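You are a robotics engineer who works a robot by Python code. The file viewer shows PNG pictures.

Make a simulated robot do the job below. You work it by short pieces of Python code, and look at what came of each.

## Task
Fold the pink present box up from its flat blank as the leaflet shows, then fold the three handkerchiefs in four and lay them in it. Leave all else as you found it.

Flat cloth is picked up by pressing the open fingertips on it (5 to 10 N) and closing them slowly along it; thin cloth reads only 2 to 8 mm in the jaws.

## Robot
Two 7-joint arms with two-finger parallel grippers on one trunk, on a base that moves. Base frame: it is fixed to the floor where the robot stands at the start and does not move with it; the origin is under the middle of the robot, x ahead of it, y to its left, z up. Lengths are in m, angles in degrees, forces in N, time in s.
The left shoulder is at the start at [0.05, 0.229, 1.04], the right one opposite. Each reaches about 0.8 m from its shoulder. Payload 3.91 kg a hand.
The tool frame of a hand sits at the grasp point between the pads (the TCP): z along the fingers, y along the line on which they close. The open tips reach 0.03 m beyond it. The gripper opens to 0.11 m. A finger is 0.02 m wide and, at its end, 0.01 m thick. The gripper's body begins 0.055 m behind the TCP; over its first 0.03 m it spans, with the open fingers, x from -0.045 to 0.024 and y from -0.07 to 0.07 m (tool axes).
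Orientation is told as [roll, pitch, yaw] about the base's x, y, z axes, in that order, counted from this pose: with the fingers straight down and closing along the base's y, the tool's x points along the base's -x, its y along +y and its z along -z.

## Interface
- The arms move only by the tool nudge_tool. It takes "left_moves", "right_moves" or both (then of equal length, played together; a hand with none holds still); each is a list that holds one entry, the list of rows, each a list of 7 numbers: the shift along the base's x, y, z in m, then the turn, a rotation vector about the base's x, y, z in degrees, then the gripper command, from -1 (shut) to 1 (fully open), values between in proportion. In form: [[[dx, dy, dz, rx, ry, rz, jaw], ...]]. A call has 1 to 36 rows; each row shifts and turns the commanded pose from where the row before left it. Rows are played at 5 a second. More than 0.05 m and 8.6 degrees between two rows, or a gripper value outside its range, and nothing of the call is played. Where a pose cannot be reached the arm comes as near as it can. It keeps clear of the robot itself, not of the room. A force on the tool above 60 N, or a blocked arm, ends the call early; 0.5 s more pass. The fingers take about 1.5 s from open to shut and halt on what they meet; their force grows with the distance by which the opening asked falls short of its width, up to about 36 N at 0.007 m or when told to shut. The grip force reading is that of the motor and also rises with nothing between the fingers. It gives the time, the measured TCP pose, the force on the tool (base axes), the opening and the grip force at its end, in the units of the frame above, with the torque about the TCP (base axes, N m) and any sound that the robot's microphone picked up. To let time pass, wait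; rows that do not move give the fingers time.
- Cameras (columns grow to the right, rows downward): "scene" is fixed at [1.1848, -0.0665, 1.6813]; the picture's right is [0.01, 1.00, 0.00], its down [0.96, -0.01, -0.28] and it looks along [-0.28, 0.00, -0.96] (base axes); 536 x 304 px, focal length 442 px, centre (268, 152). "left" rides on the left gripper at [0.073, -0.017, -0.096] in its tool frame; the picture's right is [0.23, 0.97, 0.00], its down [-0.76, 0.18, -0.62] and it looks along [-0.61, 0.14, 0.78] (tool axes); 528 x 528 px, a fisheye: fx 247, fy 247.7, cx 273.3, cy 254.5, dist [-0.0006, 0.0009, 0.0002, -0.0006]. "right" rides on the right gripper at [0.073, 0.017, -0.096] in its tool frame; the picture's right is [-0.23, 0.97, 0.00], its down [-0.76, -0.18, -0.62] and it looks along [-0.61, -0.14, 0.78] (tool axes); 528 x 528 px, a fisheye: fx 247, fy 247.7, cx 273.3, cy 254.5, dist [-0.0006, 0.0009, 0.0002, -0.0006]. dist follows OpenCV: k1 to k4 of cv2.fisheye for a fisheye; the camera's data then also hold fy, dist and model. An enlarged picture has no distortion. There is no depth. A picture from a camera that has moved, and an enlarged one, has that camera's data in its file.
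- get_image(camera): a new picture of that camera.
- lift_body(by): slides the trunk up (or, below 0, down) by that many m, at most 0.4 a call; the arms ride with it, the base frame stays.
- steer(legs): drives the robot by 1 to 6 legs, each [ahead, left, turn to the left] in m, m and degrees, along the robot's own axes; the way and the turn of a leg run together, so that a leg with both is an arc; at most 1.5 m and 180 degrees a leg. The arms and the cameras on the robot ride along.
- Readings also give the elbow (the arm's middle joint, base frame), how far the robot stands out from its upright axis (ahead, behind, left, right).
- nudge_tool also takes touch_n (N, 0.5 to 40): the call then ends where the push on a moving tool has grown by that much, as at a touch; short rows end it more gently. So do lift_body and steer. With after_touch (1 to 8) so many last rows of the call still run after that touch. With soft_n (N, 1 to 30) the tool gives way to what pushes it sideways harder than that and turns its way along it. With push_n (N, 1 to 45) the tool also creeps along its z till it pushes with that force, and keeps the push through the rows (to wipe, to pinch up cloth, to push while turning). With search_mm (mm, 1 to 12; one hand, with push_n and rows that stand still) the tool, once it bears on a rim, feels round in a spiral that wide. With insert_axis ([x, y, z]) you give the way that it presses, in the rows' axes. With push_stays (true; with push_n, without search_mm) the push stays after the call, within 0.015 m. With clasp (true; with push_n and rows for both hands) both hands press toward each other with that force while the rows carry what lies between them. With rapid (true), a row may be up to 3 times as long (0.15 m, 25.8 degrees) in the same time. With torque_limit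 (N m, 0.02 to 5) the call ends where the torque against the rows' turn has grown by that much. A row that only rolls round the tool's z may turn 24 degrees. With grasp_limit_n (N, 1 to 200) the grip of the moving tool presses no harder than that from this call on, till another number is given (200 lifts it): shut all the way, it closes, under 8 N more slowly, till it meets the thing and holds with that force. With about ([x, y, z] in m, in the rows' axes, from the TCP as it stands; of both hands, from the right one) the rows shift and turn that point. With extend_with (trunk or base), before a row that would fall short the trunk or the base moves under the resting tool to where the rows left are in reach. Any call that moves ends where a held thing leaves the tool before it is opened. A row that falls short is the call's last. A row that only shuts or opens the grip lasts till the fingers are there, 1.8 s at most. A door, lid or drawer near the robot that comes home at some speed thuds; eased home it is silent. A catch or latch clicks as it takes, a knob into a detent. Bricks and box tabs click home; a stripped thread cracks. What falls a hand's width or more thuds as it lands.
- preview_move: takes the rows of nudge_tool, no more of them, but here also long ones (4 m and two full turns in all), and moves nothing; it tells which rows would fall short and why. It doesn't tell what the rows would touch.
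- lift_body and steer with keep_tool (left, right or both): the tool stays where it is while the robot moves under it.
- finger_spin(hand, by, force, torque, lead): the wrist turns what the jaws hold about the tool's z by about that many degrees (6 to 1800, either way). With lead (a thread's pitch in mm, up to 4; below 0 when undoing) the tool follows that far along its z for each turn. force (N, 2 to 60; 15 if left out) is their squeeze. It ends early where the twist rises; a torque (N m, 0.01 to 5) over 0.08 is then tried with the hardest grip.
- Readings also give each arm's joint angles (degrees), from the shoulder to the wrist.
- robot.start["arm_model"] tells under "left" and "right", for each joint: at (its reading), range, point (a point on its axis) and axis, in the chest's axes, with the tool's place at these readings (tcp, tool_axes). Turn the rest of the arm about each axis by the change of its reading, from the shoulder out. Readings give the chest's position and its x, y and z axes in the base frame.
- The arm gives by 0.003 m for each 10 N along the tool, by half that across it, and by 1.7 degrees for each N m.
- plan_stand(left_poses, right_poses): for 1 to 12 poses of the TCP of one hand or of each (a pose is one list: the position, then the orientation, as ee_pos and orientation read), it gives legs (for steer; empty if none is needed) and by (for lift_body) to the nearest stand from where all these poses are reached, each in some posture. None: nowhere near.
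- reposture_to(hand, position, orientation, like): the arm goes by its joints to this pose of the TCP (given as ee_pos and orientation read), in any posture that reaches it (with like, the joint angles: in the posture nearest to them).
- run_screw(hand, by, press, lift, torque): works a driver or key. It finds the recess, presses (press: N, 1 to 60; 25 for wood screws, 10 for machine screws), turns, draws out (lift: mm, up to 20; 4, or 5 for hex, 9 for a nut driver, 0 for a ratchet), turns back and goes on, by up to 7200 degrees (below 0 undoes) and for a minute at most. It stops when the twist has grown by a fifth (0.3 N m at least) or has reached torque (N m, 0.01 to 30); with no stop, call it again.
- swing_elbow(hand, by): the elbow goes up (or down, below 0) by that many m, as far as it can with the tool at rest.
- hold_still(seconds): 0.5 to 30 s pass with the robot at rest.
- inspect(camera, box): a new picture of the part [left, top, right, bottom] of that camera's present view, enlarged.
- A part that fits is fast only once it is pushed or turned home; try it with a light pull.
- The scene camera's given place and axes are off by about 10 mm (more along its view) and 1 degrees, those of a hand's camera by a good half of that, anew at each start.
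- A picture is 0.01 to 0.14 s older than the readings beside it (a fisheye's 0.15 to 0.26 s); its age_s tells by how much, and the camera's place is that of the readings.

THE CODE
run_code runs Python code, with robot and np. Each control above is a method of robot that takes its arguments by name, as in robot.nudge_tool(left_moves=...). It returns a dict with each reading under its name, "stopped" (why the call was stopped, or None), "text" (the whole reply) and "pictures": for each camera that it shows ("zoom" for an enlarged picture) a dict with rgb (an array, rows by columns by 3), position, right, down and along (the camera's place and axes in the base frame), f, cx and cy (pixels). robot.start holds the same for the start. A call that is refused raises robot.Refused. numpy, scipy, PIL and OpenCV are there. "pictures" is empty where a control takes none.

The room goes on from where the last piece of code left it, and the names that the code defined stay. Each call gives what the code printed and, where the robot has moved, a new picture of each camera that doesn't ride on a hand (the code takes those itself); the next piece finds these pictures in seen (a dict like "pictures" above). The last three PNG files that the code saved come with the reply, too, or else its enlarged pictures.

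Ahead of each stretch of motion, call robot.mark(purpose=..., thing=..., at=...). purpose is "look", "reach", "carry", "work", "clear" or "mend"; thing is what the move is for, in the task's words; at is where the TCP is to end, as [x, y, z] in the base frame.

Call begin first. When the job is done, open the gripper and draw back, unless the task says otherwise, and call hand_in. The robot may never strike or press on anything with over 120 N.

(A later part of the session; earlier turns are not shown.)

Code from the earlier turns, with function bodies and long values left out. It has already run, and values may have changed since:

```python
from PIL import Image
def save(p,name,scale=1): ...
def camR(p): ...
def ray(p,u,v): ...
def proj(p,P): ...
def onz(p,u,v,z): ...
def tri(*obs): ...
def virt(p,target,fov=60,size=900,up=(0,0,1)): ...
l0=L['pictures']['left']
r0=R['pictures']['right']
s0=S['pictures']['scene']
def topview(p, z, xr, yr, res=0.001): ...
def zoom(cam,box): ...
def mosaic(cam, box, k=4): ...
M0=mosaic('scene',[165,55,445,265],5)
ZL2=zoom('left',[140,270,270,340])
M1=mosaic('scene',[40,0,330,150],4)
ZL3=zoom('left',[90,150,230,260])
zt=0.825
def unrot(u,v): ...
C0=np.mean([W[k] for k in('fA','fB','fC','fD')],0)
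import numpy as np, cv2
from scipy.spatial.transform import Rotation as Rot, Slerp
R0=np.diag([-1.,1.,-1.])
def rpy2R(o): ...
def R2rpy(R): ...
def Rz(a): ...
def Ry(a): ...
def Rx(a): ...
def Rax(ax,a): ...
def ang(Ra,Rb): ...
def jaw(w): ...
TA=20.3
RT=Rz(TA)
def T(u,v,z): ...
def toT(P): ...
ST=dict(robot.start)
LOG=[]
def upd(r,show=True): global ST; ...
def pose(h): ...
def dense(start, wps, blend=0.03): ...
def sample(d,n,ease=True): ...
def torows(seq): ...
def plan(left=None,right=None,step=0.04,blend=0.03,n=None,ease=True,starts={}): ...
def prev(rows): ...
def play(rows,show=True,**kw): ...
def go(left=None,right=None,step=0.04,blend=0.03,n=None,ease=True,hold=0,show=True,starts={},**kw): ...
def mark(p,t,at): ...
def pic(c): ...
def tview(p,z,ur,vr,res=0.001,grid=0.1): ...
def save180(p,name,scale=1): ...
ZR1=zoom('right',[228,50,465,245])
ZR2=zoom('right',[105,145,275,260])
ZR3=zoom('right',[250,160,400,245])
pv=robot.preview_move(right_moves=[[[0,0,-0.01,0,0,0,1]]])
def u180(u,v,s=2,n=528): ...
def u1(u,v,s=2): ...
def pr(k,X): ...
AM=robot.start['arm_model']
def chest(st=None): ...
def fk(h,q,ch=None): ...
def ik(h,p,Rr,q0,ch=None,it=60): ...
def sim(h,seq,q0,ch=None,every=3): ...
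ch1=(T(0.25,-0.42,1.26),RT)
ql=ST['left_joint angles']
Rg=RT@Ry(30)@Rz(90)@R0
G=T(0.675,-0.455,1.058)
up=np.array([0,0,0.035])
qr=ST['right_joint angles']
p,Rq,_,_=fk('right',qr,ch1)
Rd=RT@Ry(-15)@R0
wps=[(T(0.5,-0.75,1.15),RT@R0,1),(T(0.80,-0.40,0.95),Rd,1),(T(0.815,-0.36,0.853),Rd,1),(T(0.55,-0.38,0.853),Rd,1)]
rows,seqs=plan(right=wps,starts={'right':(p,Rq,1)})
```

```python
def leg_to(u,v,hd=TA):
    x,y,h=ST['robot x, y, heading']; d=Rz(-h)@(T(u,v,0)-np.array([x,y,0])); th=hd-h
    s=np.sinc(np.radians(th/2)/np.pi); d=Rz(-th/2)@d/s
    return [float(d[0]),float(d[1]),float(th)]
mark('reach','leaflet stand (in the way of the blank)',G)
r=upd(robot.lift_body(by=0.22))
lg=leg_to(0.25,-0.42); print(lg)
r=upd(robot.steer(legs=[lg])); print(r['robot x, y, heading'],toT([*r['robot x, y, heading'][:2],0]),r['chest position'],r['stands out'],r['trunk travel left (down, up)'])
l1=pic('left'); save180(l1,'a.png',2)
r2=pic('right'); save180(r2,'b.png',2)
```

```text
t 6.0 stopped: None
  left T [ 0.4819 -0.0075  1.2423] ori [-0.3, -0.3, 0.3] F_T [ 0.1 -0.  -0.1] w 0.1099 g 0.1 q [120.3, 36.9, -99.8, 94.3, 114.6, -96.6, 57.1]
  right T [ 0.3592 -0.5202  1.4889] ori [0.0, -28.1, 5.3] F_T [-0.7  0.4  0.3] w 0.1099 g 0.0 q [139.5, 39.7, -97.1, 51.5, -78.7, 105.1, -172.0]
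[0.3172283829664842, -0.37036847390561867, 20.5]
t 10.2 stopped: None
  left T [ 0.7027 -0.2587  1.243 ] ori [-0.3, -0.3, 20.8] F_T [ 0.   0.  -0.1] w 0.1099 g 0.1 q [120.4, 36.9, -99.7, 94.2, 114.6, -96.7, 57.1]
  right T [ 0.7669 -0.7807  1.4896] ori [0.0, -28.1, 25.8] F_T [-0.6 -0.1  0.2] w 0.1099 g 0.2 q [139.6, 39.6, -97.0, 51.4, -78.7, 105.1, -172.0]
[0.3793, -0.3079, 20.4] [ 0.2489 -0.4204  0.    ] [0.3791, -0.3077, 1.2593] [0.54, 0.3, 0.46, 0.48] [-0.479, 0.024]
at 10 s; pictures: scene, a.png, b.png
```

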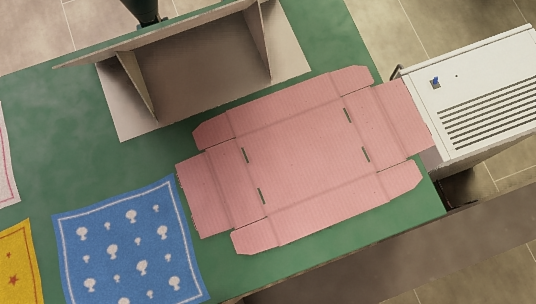

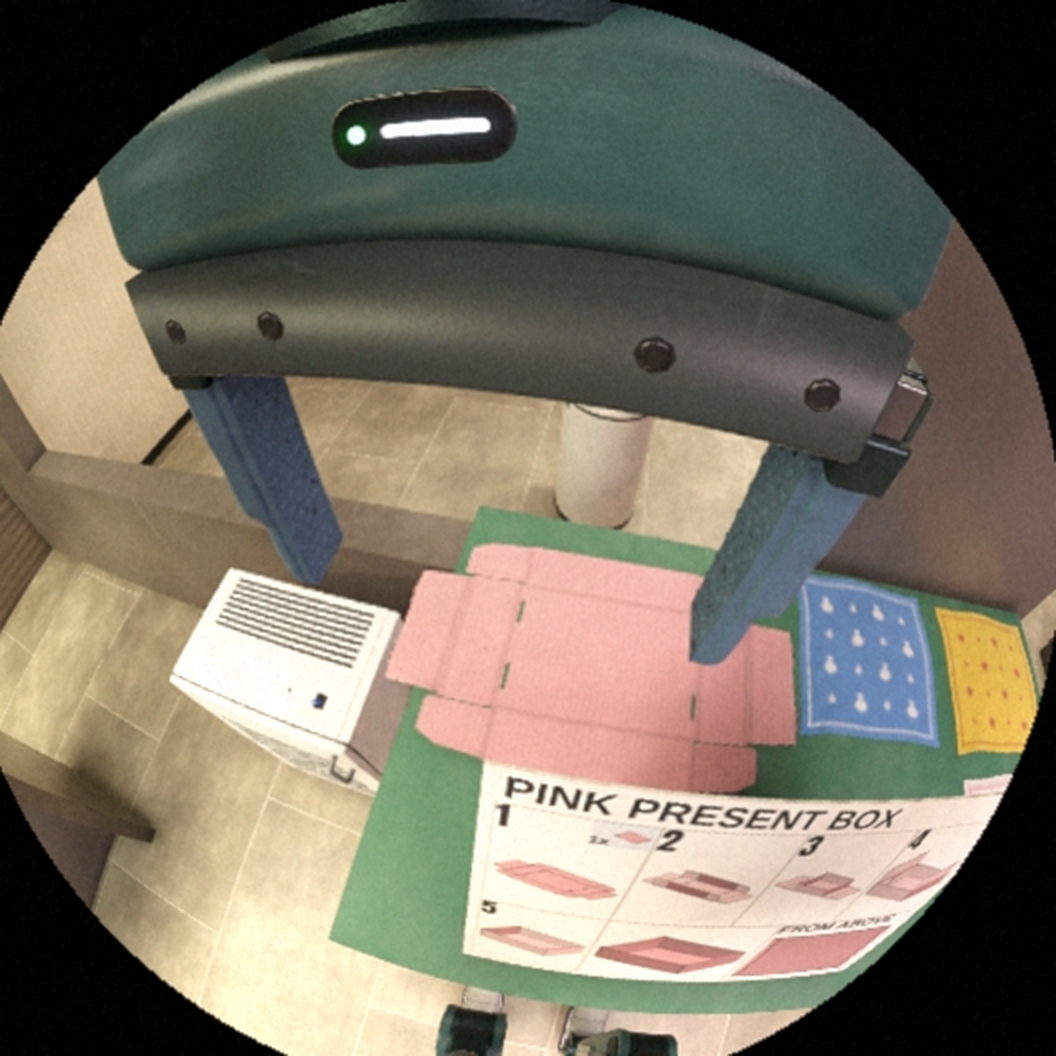

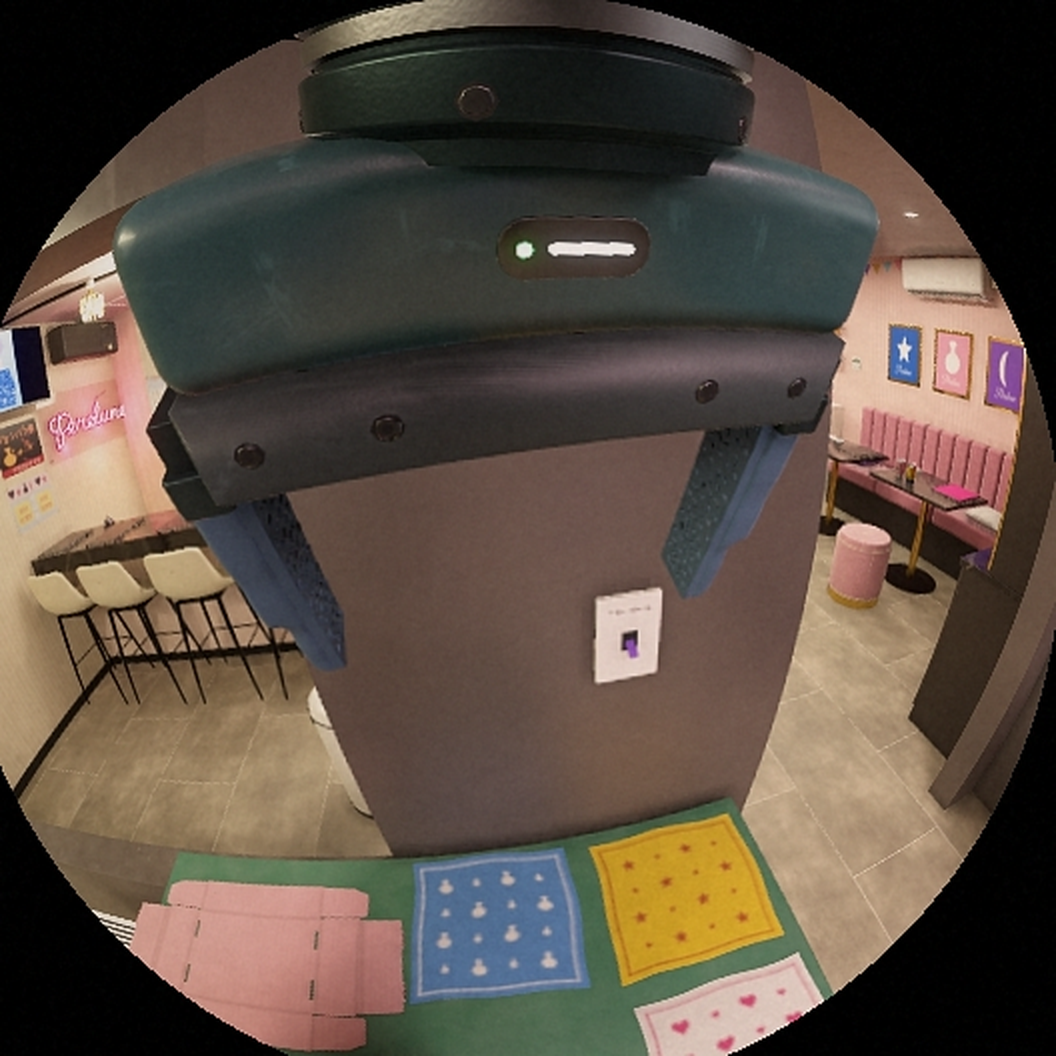

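```python
ZL4=zoom('left',[140,20,380,290]); save180(ZL4,'a.png',2)
ZL5=zoom('left',[170,180,380,300]); save180(ZL5,'b.png',2)
ZR4=zoom('right',[160,20,360,130]); save180(ZR4,'c.png',2)
```

```text
at 10 s; pictures: a.png, b.png, c.png
```

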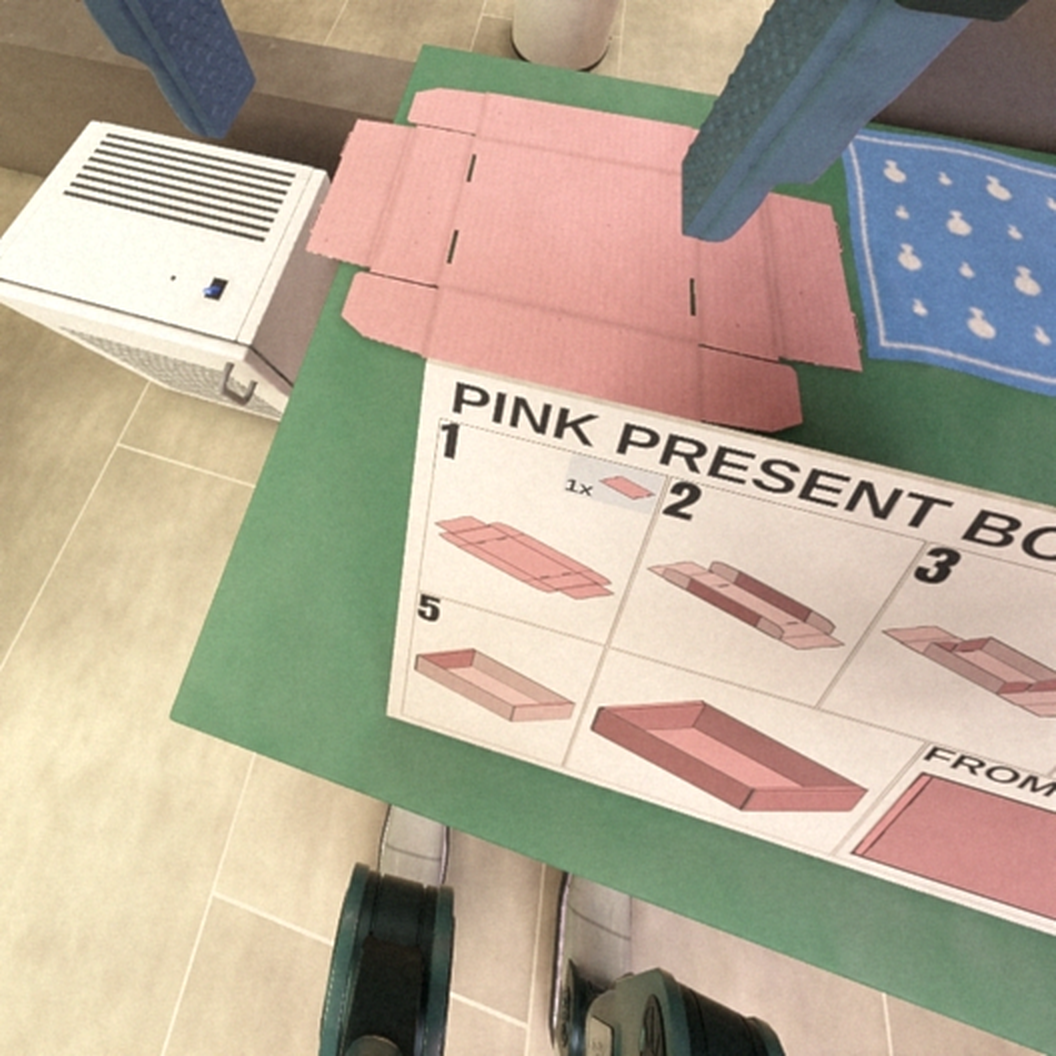

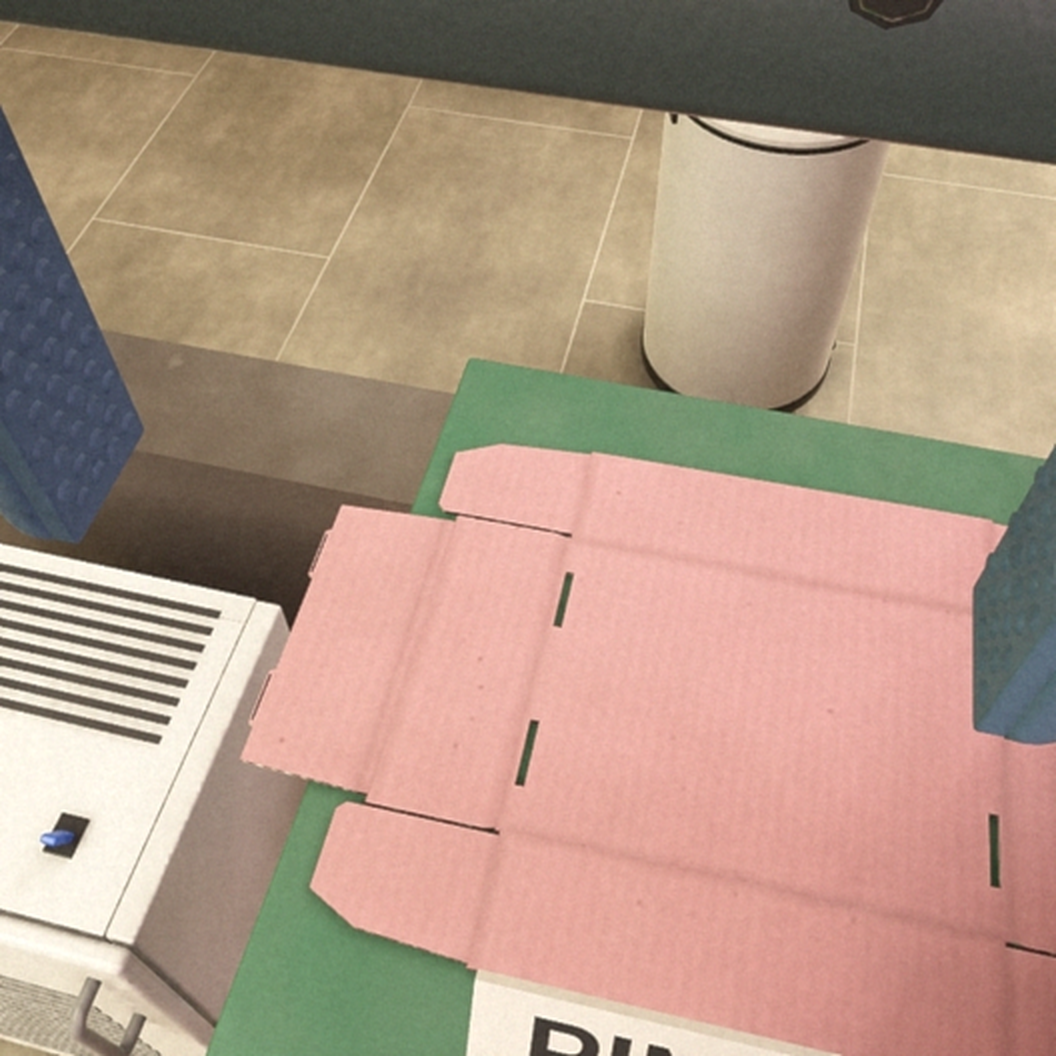

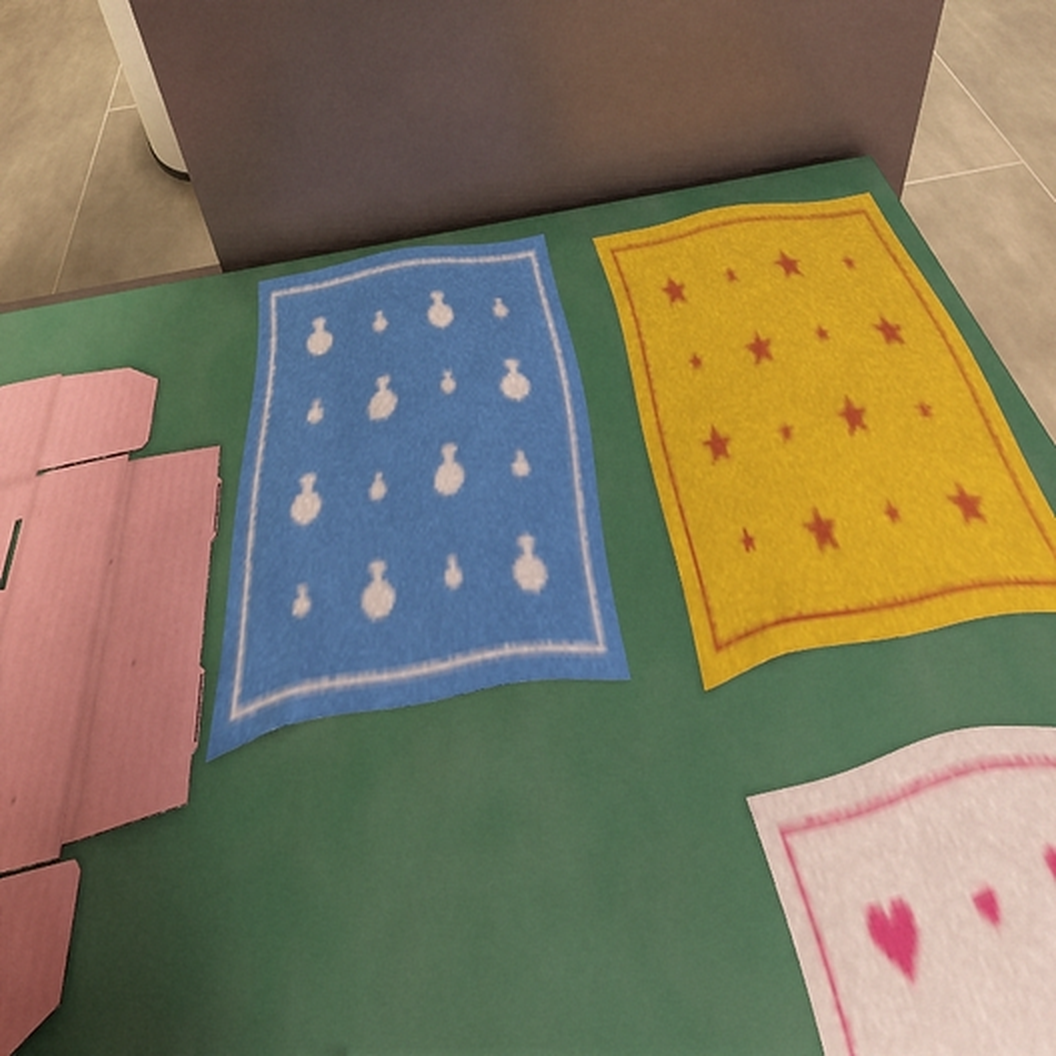

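```python
from scipy.optimize import least_squares
CAL={'left':np.zeros(6),'right':np.zeros(6),'scene':np.zeros(6)}
def cor(p,c,x=None):
    x=CAL[c] if x is None else x
    Rc=camR(p).T; q=dict(p); q['position']=p['position']+Rc@x[3:]
    Rn=Rc@Rot.from_rotvec(x[:3]).as_matrix(); q['right'],q['down'],q['along']=Rn.T
    return q
OBS=[]
def ob(name,c,p,uv): OBS.append((name,c,{k:v for k,v in p.items() if k!='rgb'},np.array(uv,float)))
def obs(c,p,f,**d):
    for k,uv in d.items(): ob(k,c,p,f(*uv))
I_=lambda u,v:(u,v)
obs('scene',M0,I_,stB2=(730,78),sB=(818,87),ear1=(941,52),ear2=(1008,57),ear3=(1046,132),oR1=(1025,156),eR1=(1180,115),eR2=(1351,449),sC=(1126,731),earC=(1288,613),earC2=(1245,665),eL1=(50,550),eL2=(181,919),earD=(360,992),earD2=(434,998),sD=(572,958),sl3a=(894,264),sl3b=(928,338),sl4a=(986,458),sl4b=(1022,536),sl1a=(385,461),sl1b=(416,540),blNL=(41,589))
obs('scene',M1,I_,TR=(48,269),BR=(220,256))
obs('scene',s0,I_,blNR=(52.3,214.8),yNL=(29,218),wFL=(20.3,201.5),tabFL=(446,212))
obs('left',ZL2,u1,stB2=(294,451),sB=(436,479),ear1=(637,474),ear2=(735,494),ear3=(769,581),oR1=(736,600),eR1=(963,594))
obs('left',ZL3,u1,BL=(387,636),tabNL=(851,428))
obs('left',ZL4,u180,TL=(427,364),BL=(387,715),tabNL=(171,718),eL1=(862,371),eL2=(832,205),blNL=(868,357))
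obs('left',ZL5,u180,sB=(467,965),ear1=(354,927),ear2=(310,887),oR1=(366,803),eR1=(242,760),eR2=(341,506),sC=(591,453),earC=(456,452),earC2=(503,444),tabFL=(469,359),sl3a=(520,785),sl3b=(535,720),sl4a=(558,627),sl4b=(569,573),sl1a=(996,887),sl1b=(994,815))
obs('right',ZR1,u180,TL=(518,277),BL=(617,624),tabNL=(377,840),eR1=(489,431))
obs('right',ZR2,u180,BR=(212,903),blNR=(160,459),yNL=(220,445),wFL=(260,469),yFL=(55,301),yFR=(280,225),tabFR=(276,211))
obs('right',ZR3,u180,TR=(896,250))
obs('right',ZR4,u180,blNL=(206,761),blNR=(629,680),yNL=(706,690),wFL=(748,798),yFL=(594,239),yFR=(868,193),tabFR=(866,156),eL1=(188,803),eL2=(220,446),earD=(157,379),earD2=(134,368),sD=(61,375))
KNOWN={}
def bundle(verbose=True):
    names=sorted({o[0] for o in OBS if o[0] not in KNOWN})
    X0=[tri(*[(o[2],*o[3]) for o in OBS if o[0]==n])[0] for n in names]
    views=sorted({(o[1],tuple(o[2]['position'])) for o in OBS if o[1]!='scene'})
    cams=['left','right','scene']; nv=len(views)
    flat=[i for i,n in enumerate(names) if n in('sB','oR1','eR1','eR2','sC','earC','earC2','eL1','eL2','earD','earD2','sD','sl3a','sl3b','sl4a','sl4b','sl1a','sl1b','ear1','ear2','ear3','stB2')]
    cl=[i for i,n in enumerate(names) if n in('blNL','blNR','yNL','wFL','yFL','yFR')]
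    def res(x):
        C=dict(zip(cams,x[:18].reshape(3,6))); V=x[18:18+6*nv].reshape(nv,6); X=x[19+6*nv:].reshape(-1,3); z=x[18+6*nv]
        r=[]
        for n,c,p,uv in OBS:
            e=C[c]+(V[views.index((c,tuple(p['position'])))] if c!='scene' and not n.startswith('tip_') else 0)
            q=cor(p,c,e); P=KNOWN[n] if n in KNOWN else X[names.index(n)]
            d=P-q['position']; dd=np.linalg.norm(d); dr=ray(q,*uv); w=camR(q)@np.cross(dr,d)
            r+=list(w/(0.0007 if n not in KNOWN else KSIG.get(n,0.002)))
        for c in cams:
            k=1 if c=='scene' else .6
            r+=list(C[c][:3]/np.radians(0.8*k))+list(C[c][3:]/(0.008*k))
        r+=list((V[:,:3]/np.radians(0.25)).ravel())+list((V[:,3:]/0.002).ravel())
        r+=list((X[flat,2]-z-0.003)/0.001)+list((X[cl,2]-z-0.001)/0.001)
        if 'ZT' in globals(): r.append((z-ZT)/0.001)
        return np.array(r)
    x0=np.r_[np.zeros(18+6*nv),0.822,np.ravel(X0)]
    s=least_squares(res,x0,loss='soft_l1',x_scale=0.01)
    x=s.x
    for c,v in zip(cams,x[:18].reshape(3,6)): CAL[c]=v; print(c,np.degrees(v[:3]).round(2),(v[3:]*1000).round(1))
    print('z',x[18+6*nv],'rms',np.sqrt(np.mean(s.fun**2)))
    return dict(zip(names,x[19+6*nv:].reshape(-1,3)))
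KSIG={}
PT=bundle()
for k,v in PT.items(): print(k,toT(v))
```

```text
left [0.8  0.52 0.18] [-2.9  2.   4. ]
right [ 0.31 -0.35 -0.11] [-0.4  2.9 -4.9]
scene [-1.03 -0.71  0.04] [ 5.5 -2.2 20.8]
z 0.806185685827201 rms 0.4670684532155324
BL [ 0.5412 -0.252   0.8121]
BR [ 0.5523 -0.6707  0.8057]
TL [ 0.69   -0.2491  1.0713]
TR [ 0.6981 -0.6679  1.0694]
blNL [ 0.8385 -0.585   0.8072]
blNR [ 0.8342 -0.8311  0.807 ]
eL1 [ 0.8249 -0.5771  0.8088]
eL2 [ 0.9806 -0.5739  0.81  ]
eR1 [ 0.8145 -0.0808  0.8092]
eR2 [ 0.9703 -0.077   0.8088]
ear1 [ 0.7532 -0.1607  0.809 ]
ear2 [ 0.765  -0.1357  0.809 ]
ear3 [ 0.8021 -0.135   0.8093]
earC [ 1.0223 -0.1302  0.8095]
earC2 [ 1.0349 -0.1553  0.8095]
earD [ 1.0302 -0.5184  0.8098]
earD2 [ 1.0417 -0.4954  0.8086]
oR1 [ 0.8088 -0.1472  0.8092]
sB [ 0.7494 -0.2148  0.8089]
sC [ 1.0416 -0.2083  0.8086]
sD [ 1.0462 -0.4394  0.8093]
sl1a [ 0.8382 -0.4398  0.8094]
sl1b [ 0.8728 -0.4392  0.8089]
sl3a [ 0.8337 -0.217   0.8096]
sl3b [ 0.868  -0.2163  0.8095]
sl4a [ 0.9224 -0.2152  0.8093]
sl4b [ 0.9566 -0.2141  0.809 ]
stB2 [ 0.7328 -0.248   0.8094]
tabFL [ 1.0987 -0.1166  0.8069]
tabFR [ 1.1023 -1.1452  0.8044]
tabNL [ 0.506  -0.118   0.8037]
wFL [ 0.7866 -0.8814  0.807 ]
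yFL [ 1.0743 -0.8805  0.8072]
yFR [ 1.07   -1.1256  0.8074]
yNL [ 0.8242 -0.8744  0.8069]
at 10 s; pictures: none, as the robot has not moved
```

```python
zt=0.807
Rg=RT@Rz(1.3)@Ry(29.4)@Rz(90)@R0
top=(PT['TL']+PT['TR'])/2; nb=RT@Rz(1.3)@Ry(29.4)@np.array([1,0,0.])
G=top+0.025*Rg[:,2]+0.002*nb; print(toT(G))
pre=G-0.075*Rg[:,2]
Rready=RT@Rz(-8)@Ry(-12)@R0
rows,seqs=plan(left=[(pre,Rg,jaw(0.05))],right=[(T(0.70,-0.79,1.12),Rready,1)])
print(len(rows['left']),prev(rows))
rows2,_=plan(left=[(pre,Rg,jaw(0.05)),(G,Rg,jaw(0.05))]); print(prev(rows2))
```

```text
[ 0.6835 -0.4587  1.0476]
16 every row is in reach
every row is in reach
at 10 s; pictures: scene
```

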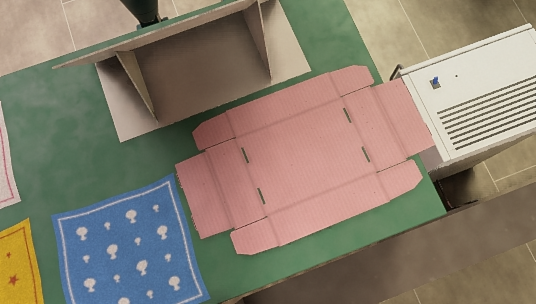

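```python
mark('reach','leaflet stand (in the way of the blank)',G)
r=play(rows)
l2=pic('left')
def overlay(p,c,pts,name,rot=True,scale=2,lines=()):
    q=cor(p,c); im=cv2.resize(np.asarray(p['rgb']),None,fx=scale,fy=scale,interpolation=cv2.INTER_CUBIC)
    f=lambda P:tuple(int(round((x+.5)*scale-.5)) for x in proj(q,P))
    for P in pts: cv2.drawMarker(im,f(P),(0,255,255),cv2.MARKER_CROSS,9,1)
    for a,b in lines:
        pp=[f(a+(b-a)*t) for t in np.linspace(0,1,12)]
        for x,y in zip(pp[:-1],pp[1:]): cv2.line(im,x,y,(0,255,255),1)
    im=Image.fromarray(im); (im.rotate(180) if rot else im).save(name)
def tips(h):
    p,Rq=pose(h); w=ST[h+'_width']/2
    return [p+Rq@np.array([sx*0.01,sy*w,0.03]) for sx in(-1,1) for sy in(-1,1)]
overlay(l2,'left',tips('left')+[G],'a.png',lines=[(PT['TL'],PT['TR'])])
```

```text
t 13.7 stopped: None
  > left joints allow a turn about the tool's z of: [320.0, -40.0]
  > right joints allow a turn about the tool's z of: [300.0, -30.0]
  left T [ 0.7198 -0.4573  1.1127] ori [29.5, 0.0, 111.7] F_T [ 0.7 -0.4  0.3] w 0.0517 g 0.1 q [101.5, -7.4, -113.0, 44.5, 137.9, -101.3, 139.4]
  right T [ 0.7005 -0.7894  1.1196] ori [0.0, -12.0, 12.1] F_T [-0.3  0.1  0. ] w 0.1099 g 0.1 q [114.2, 72.7, -110.0, 108.5, -90.5, 82.1, -136.5]
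at 14 s; pictures: scene, a.png
```

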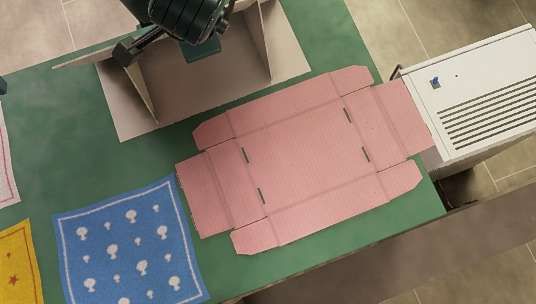

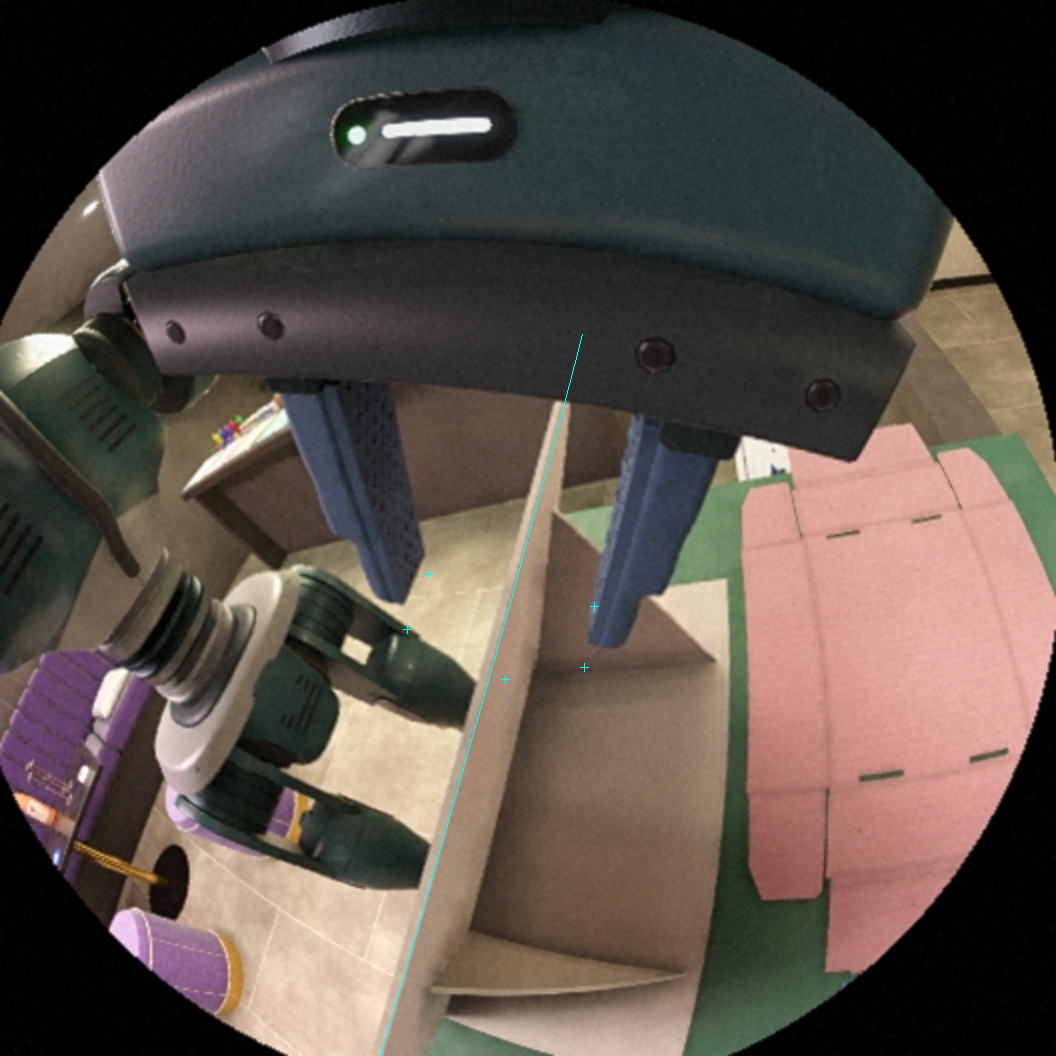

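```python
ZL6=zoom('left',[190,180,350,320]); save180(ZL6,'a.png',2); PL6=pose('left'); WL6=ST['left_width']
ZR6=zoom('right',[160,170,380,300]); save180(ZR6,'b.png',2); PR6=pose('right'); WR6=ST['right_width']
ZS6=zoom('scene',[90,0,250,90]); save(ZS6,'c.png',2)
```

```text
at 14 s; pictures: a.png, b.png, c.png
```

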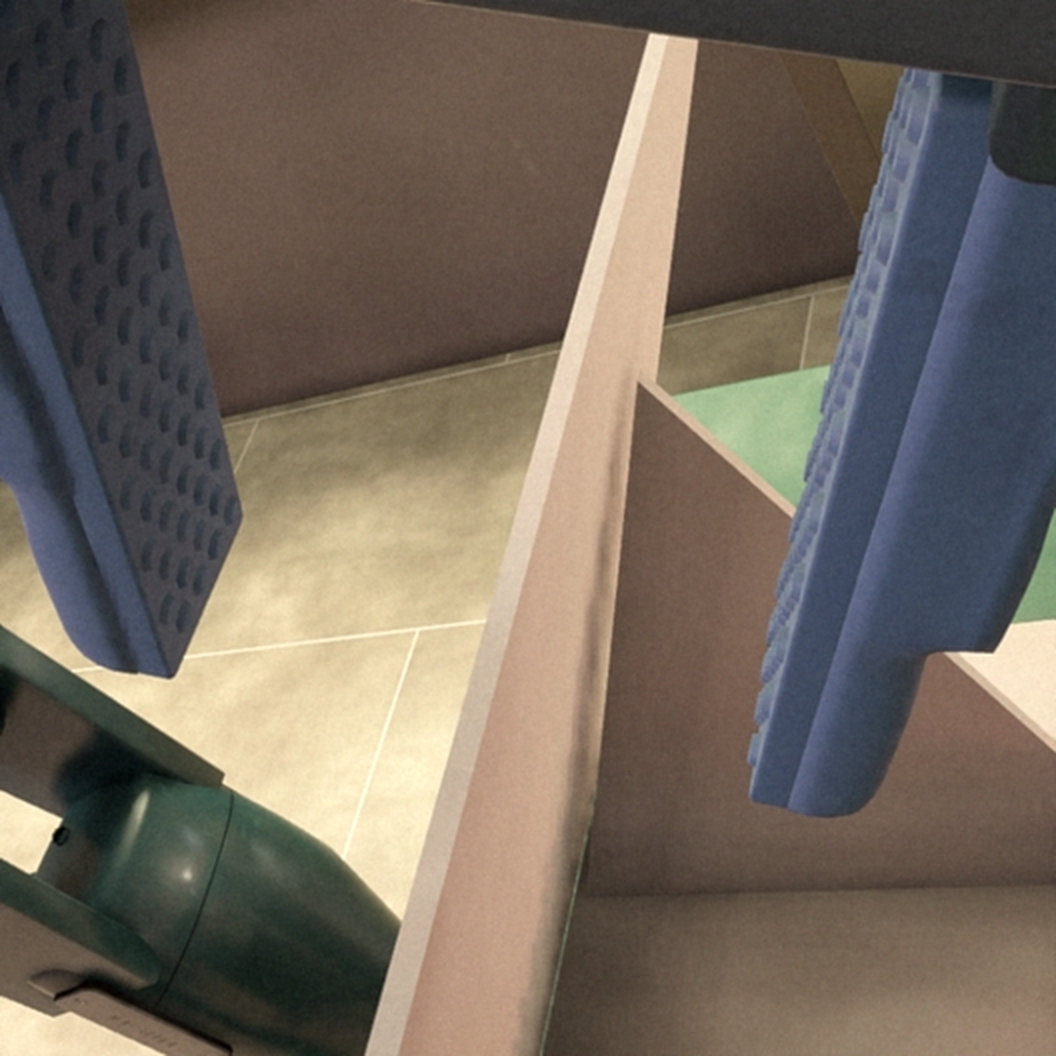

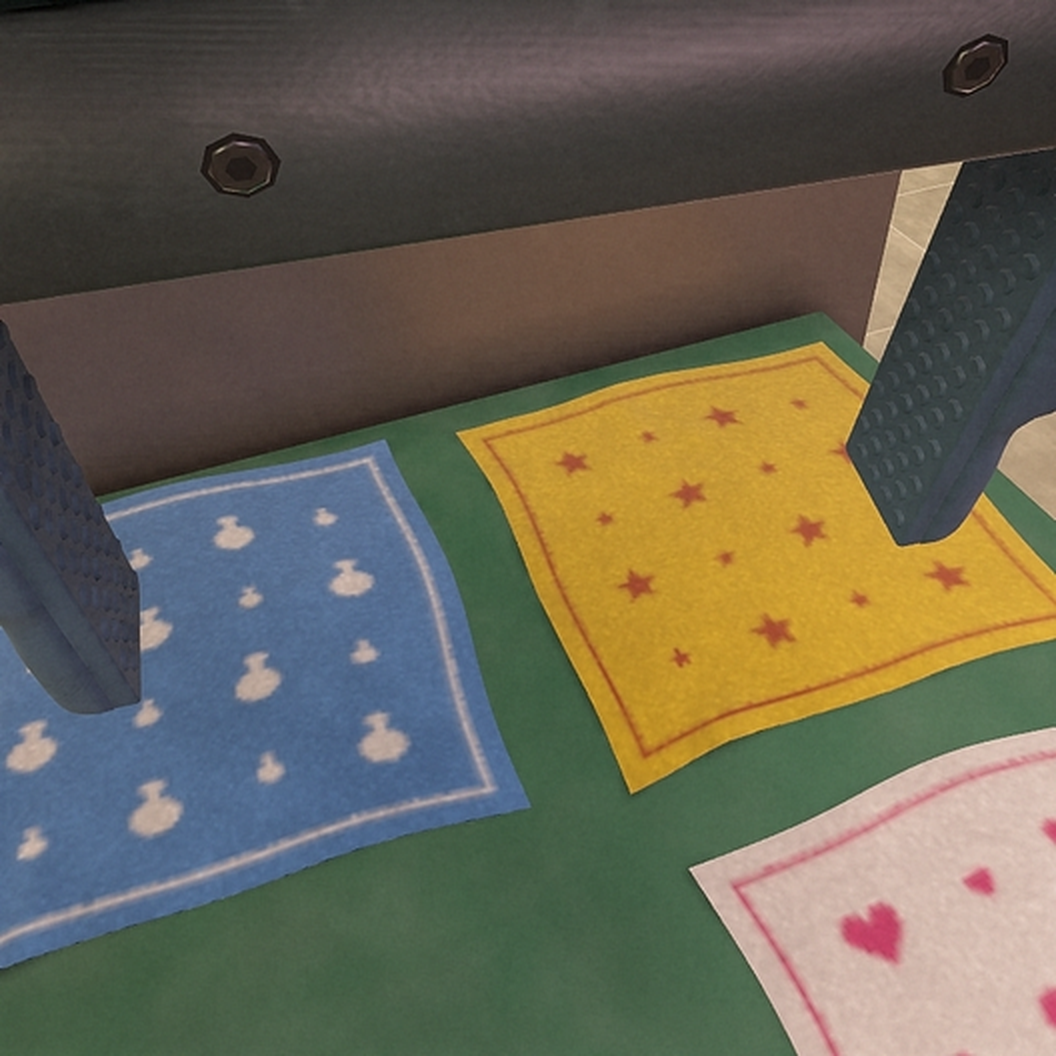

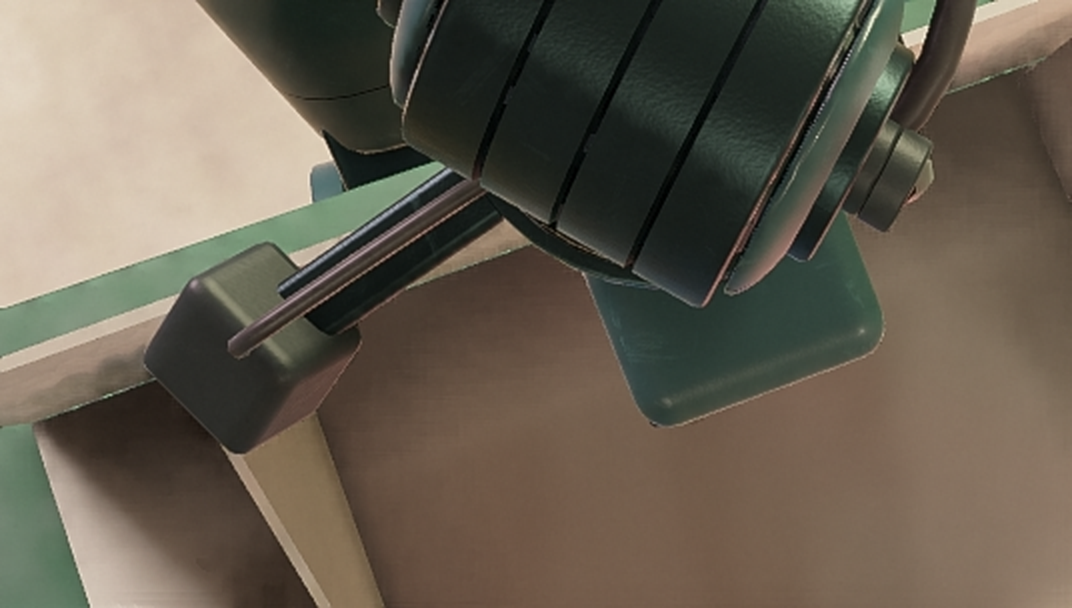

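```python
def tool_on_y(p,c,P,uv,w,cal=True):
    q=cor(p,c) if cal else p
    o=P[1].T@(q['position']-P[0]); d=P[1].T@ray(q,*uv); s=np.sign((o+d*0.14)[1])
    return o+d*(s*w/2-o[1])/d[1]
def tool_on_x(p,c,P,uv,x,cal=True):
    q=cor(p,c) if cal else p
    o=P[1].T@(q['position']-P[0]); d=P[1].T@ray(q,*uv)
    return o+d*(x-o[0])/d[0]
for cal in(True,False):
    print('cal',cal)
    for uv,x in [((242,516),-.01),((173,679),.01),((751,798),.01),((993,652),.01)]: print(' L',tool_on_y(ZL6,'left',PL6,u180(*uv),WL6,cal)*1000,tool_on_x(ZL6,'left',PL6,u180(*uv),x,cal)*1000)
    PL1=(np.array(LOG[-2]['left_ee_pos']),rpy2R(LOG[-2]['left_orientation']))
    for p,uv,x in [(ZL5,(144,430),-.01),(ZL5,(80,542),.01),(ZL5,(973,600),-.01),(ZL5,(977,728),.01)]: print(' L',tool_on_y(p,'left',PL1,u180(*uv),0.1099,cal)*1000,tool_on_x(p,'left',PL1,u180(*uv),x,cal)*1000)
    for uv,x in [((139,575),-.01),((140,701),.01),((846,450),-.01),((899,544),.01)]: print(' R',tool_on_y(ZR6,'right',PR6,u180(*uv),WR6,cal)*1000,tool_on_x(ZR6,'right',PR6,u180(*uv),x,cal)*1000)
```

```text
cal True
 L [-10.6335  25.85    19.6068] [-10.      25.4856  18.683 ]
 L [ 7.5716 25.85   19.7698] [10.     24.0314 15.1521]
 L [ -3.5093 -25.85    40.8079] [ 10.     -24.6076  15.1254]
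 L [ 46.5488 -25.85   -63.9947] [ 10.     -37.1126 -11.0515]
 L [-11.9354  54.95    21.8025] [-10.      53.1536  18.9657]
 L [ 6.2355 54.95   21.8737] [10.     50.4183 14.7128]
 L [-16.3326 -54.95    31.5285] [-10.     -52.2099  21.9983]
 L [  2.223  -54.95    29.9836] [ 10.     -50.6273  15.1332]
 R [-28.2503  54.95    52.7855] [-10.      48.0495  25.136 ]
 R [-4.855  54.95   51.5348] [10.     47.6521 22.5304]
 R [ -7.4758 -54.95    24.4846] [-10.     -57.1844  28.4079]
 R [  9.6863 -54.95    24.0283] [ 10.     -54.5974  23.4114]
cal False
 L [-6.1434 25.85   14.1776] [-10.      27.9725  19.6193]
 L [11.7217 25.85   14.4745] [10.     27.0764 17.6271]
 L [ -9.8421 -25.85    53.9485] [ 10.     -23.8121  17.619 ]
 L [ 45.4092 -25.85   -58.8405] [ 10.     -36.9201  -9.2399]
 L [-8.2832 54.95   17.5066] [-10.      56.4844  19.9419]
 L [ 9.6852 54.95   17.7692] [10.     54.5875 17.1925]
 L [-15.7166 -54.95    31.2213] [-10.     -52.4652  22.906 ]
 L [  3.1995 -54.95    30.163 ] [ 10.     -51.1815  17.6565]
 R [-26.9549  54.95    52.9565] [-10.      48.4394  27.6406]
 R [-4.3743 54.95   52.1211] [10.     47.8076 24.505 ]
 R [-10.4991 -54.95    31.6815] [-10.     -54.5183  30.9166]
 R [  6.9487 -54.95    31.2574] [ 10.     -51.6076  25.3537]
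at 14 s; pictures: none, as the robot has not moved
```

```python
r=go(left=[(G,Rg,jaw(0.03))],step=0.03)
r=play({'left':[[0,0,0,0,0,0,-1]]},grasp_limit_n=20)
GRIP0=pose('left')
mark('carry','leaflet stand (out of the way)',G+np.array([0,0,0.02]))
r=play({'left':[[0,0,0.005,0,0,0,-1]]*4},touch_n=14)
print(r['left_moment'])
```

```text
t 15.2 stopped: None
  > left joints allow a turn about the tool's z of: [320.0, -40.0]
  left T [ 0.6836 -0.4587  1.0471] ori [29.6, -0.1, 111.6] F_T [ 0.7 -0.6  0.5] w 0.0297 g 0.1 q [98.6, -3.4, -116.1, 59.1, 136.7, -89.2, 144.0]
  right T [ 0.7006 -0.7894  1.1203] ori [0.0, -12.0, 12.1] F_T [-0.3  0.1 -0.2] w 0.1099 g 0.0 q [116.9, 72.3, -113.0, 108.4, -89.9, 81.3, -136.5]
t 17.0 stopped: None
  > left joints allow a turn about the tool's z of: [320.0, -40.0]
  left T [ 0.6834 -0.4586  1.0474] ori [29.6, 0.0, 111.7] F_T [ 1.2 -0.7  0.8] w 0.003 g 21.3 q [98.6, -3.2, -116.0, 59.3, 136.6, -89.1, 144.1]
  right T [ 0.7005 -0.7893  1.1204] ori [0.0, -12.0, 12.1] F_T [-0.2  0.2 -0.2] w 0.1099 g 0.1 q [116.9, 72.4, -113.0, 108.5, -89.9, 81.4, -136.5]
t 18.2 stopped: None
  > left joints allow a turn about the tool's z of: [320.0, -40.0]
  left T [ 0.6837 -0.4589  1.0675] ori [29.0, 0.0, 111.2] F_T [ 0.9 -0.2 -2.5] w 0.003 g 22.2 q [100.6, -2.8, -114.7, 60.2, 136.8, -90.5, 144.8]
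  right T [ 0.7005 -0.7893  1.1204] ori [0.0, -12.0, 12.1] F_T [-0.4  0.  -0.1] w 0.1099 g 0.1 q [116.9, 72.4, -113.0, 108.5, -89.9, 81.4, -136.5]
[0.04, -0.02, -0.03]
at 18 s; pictures: scene
```

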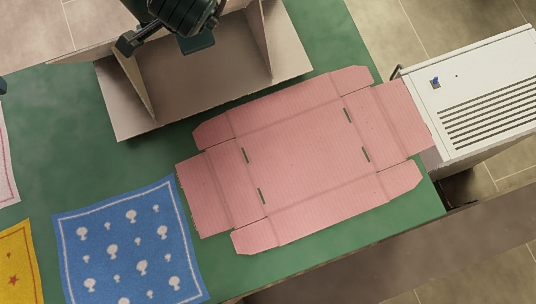

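```python
Rg0=GRIP0[1]
Rd=RT@Rz(1.3)@Ry(-22)@R0
TIP=0.026
def tcp_for_tip(P,Rq,off=(0,0,None)):
    o=np.array([off[0],off[1],TIP if off[2] is None else off[2]]); return np.asarray(P)-Rq@o
Bc=np.mean([PT[k] for k in('sB','sC','sD')],0)
Bc=T(0.8965,-0.3272,zt)
hp=tcp_for_tip(T(0.8965-0.062,-0.362,zt+0.003),Rd)
wl=[(T(0.695,-0.44,1.098),Rz(-3)@Rg0,-1),(T(0.74,-0.25,1.10),Rz(-45)@Rg0,-1),(T(0.76,-0.04,1.10),Rz(-90)@Rg0,-1)]
wr=[(T(0.72,-0.76,1.08),None,1),(T(0.78,-0.62,0.97),None,1),(hp+np.array([0,0,0.03]),Rd,1)]
rows,seqs=plan(left=wl,right=wr,step=0.03,blend=0.05)
print(len(rows['left']),prev(rows))
# clearance of the right hand from the carried stand
corn=np.array([PT['TR'],PT['BR'],T(0.742,-0.667,zt),PT['TL'],PT['BL'],PT['stB2']]); loc=(corn-GRIP0[0])@GRIP0[1]
for a,b in list(zip(seqs['left'],seqs['right']))[::2]:
    c=toT(a[0]+loc@a[1].T); print(toT(b[0]).round(2),'stand vmin %.2f umin %.2f'%(c[:,1].min(),c[:,0].min()))
```

```text
21 every row is in reach
[ 0.7  -0.79  1.12] stand vmin -0.67 umin 0.55
[ 0.71 -0.77  1.1 ] stand vmin -0.65 umin 0.55
[ 0.73 -0.74  1.06] stand vmin -0.62 umin 0.53
[ 0.75 -0.7   1.03] stand vmin -0.57 umin 0.52
[ 0.76 -0.66  1.  ] stand vmin -0.52 umin 0.50
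[ 0.78 -0.61  0.97] stand vmin -0.46 umin 0.50
[ 0.79 -0.56  0.95] stand vmin -0.40 umin 0.50
[ 0.8  -0.51  0.93] stand vmin -0.33 umin 0.50
[ 0.81 -0.46  0.91] stand vmin -0.26 umin 0.51
[ 0.82 -0.41  0.89] stand vmin -0.18 umin 0.52
[ 0.82 -0.37  0.87] stand vmin -0.11 umin 0.54
at 18 s; pictures: scene
```

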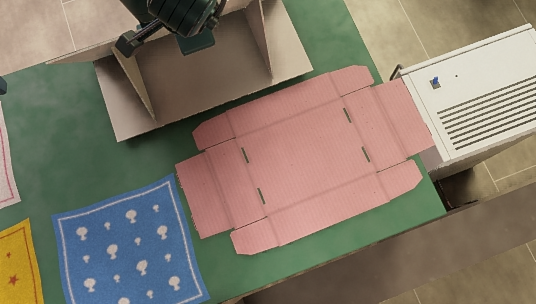

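```python
mark('carry','leaflet stand (out of the way); right hand to the pink blank',wl[-1][0])
r=play(rows)
if not r['stopped']:
    mark('reach','pink box blank',hp)
    r=play({'right':[[0,0,-0.005,0,0,0,1]]*8},touch_n=2.5)
    print(r['right_moment'],r['chest position'])
r3=pic('right'); save180(r3,'a.png',2)
```

```text
t 22.9 stopped: None
  > left joints allow a turn about the tool's z of: [210.0, -130.0]
  > right joints allow a turn about the tool's z of: [300.0, -60.0]
  left T [ 0.7608 -0.0395  1.0993] ori [30.0, 0.0, 22.2] F_T [-0.1  0.3 -3. ] w 0.003 g 21.7 q [113.8, 44.4, -125.3, 87.3, 84.7, -92.3, 39.7]
  right T [ 0.8244 -0.362   0.8639] ori [-0.1, -22.1, 22.0] F_T [-0.5 -0.1  0.1] w 0.1099 g 0.0 q [74.6, -9.4, -114.6, 45.1, -108.4, 53.2, -112.6]
t 24.8 stopped: stopped in row 7 (right hand): the force on the tool changed by as much as was asked; the commanded pose now lies on the row's line, as far along as the tool got
  > right joints allow a turn about the tool's z of: [300.0, -50.0]
  > stopped in row 7 (right hand): the force on the tool changed by as much as was asked; the commanded pose now lies on the row's line, as far along as the tool got
  left T [ 0.7601 -0.0395  1.0994] ori [29.8, 0.0, 22.1] F_T [-0.   0.5 -2.9] w 0.003 g 21.8 q [113.8, 44.5, -125.2, 87.5, 84.7, -92.2, 39.7]
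  right T [ 0.8251 -0.3617  0.8383] ori [0.0, -22.1, 22.0] F_T [-0.1  0.3  0.7] w 0.1099 g 0.1 q [70.6, -12.0, -115.1, 38.1, -108.4, 50.5, -115.6]
[0.04, -0.02, -0.02] [0.3791, -0.3076, 1.2598]
at 25 s; pictures: scene, a.png
```

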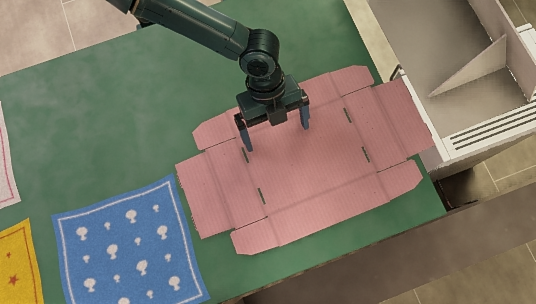

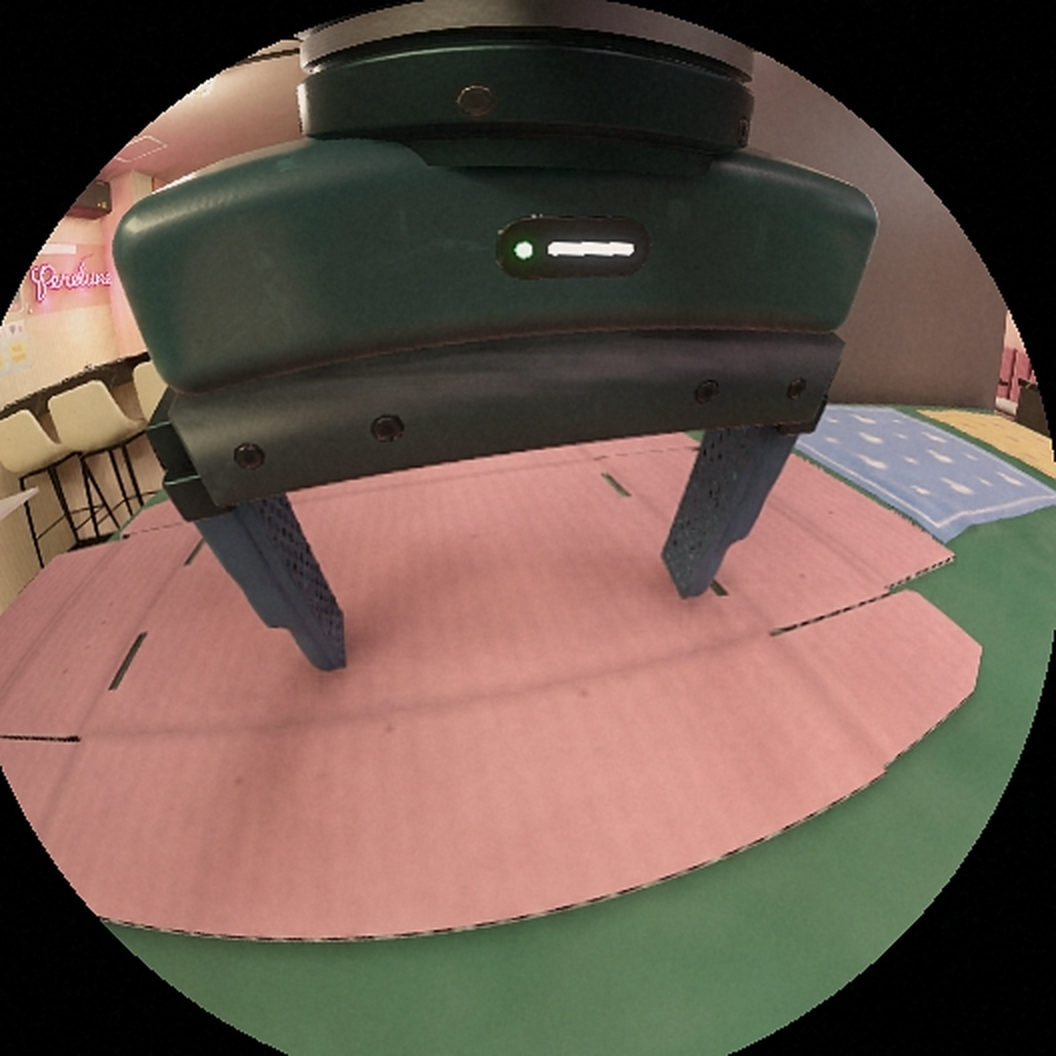

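```python
p,Rq=pose('right'); ZH=p[2]
w=[(p+T(-0.06,0.005,0),Rq,1),(p+T(-0.274,0.003,0),RT@Ry(-22)@R0,1)]
rows,_=plan(right=w,step=0.02)
print(prev(rows))
mark('carry','pink box blank',w[-1][0])
rows['right']=[[0,0,0,0,0,0,1]]*3+rows['right']
r=play(rows,push_n=7)
```

```text
every row is in reach
t 27.8 stopped: stopped in row 13 (right hand): the force on the tool passed its limit at 60 N (the readings are from after the stop); the commanded pose is now the measured one
  > right joints allow a turn about the tool's z of: [280.0, -110.0]
  > stops so far: 1, the hardest at 60 N
  > stopped in row 13 (right hand): the force on the tool passed its limit at 60 N (the readings are from after the stop); the commanded pose is now the measured one
  left T [ 0.76   -0.0397  1.0989] ori [29.8, 0.0, 22.1] F_T [-0.3  0.7 -2.6] w 0.003 g 21.9 q [113.8, 44.5, -125.2, 87.5, 84.7, -92.2, 39.8]
  right T [ 0.6934 -0.3569  0.8377] ori [0.8, -24.2, 20.5] F_T [-0.4  0.5  2.1] w 0.1099 g 0.1 q [76.0, -3.6, -121.9, 79.4, -128.2, 59.8, -75.4]
at 28 s; hardest force stop 60 N; pictures: scene
```

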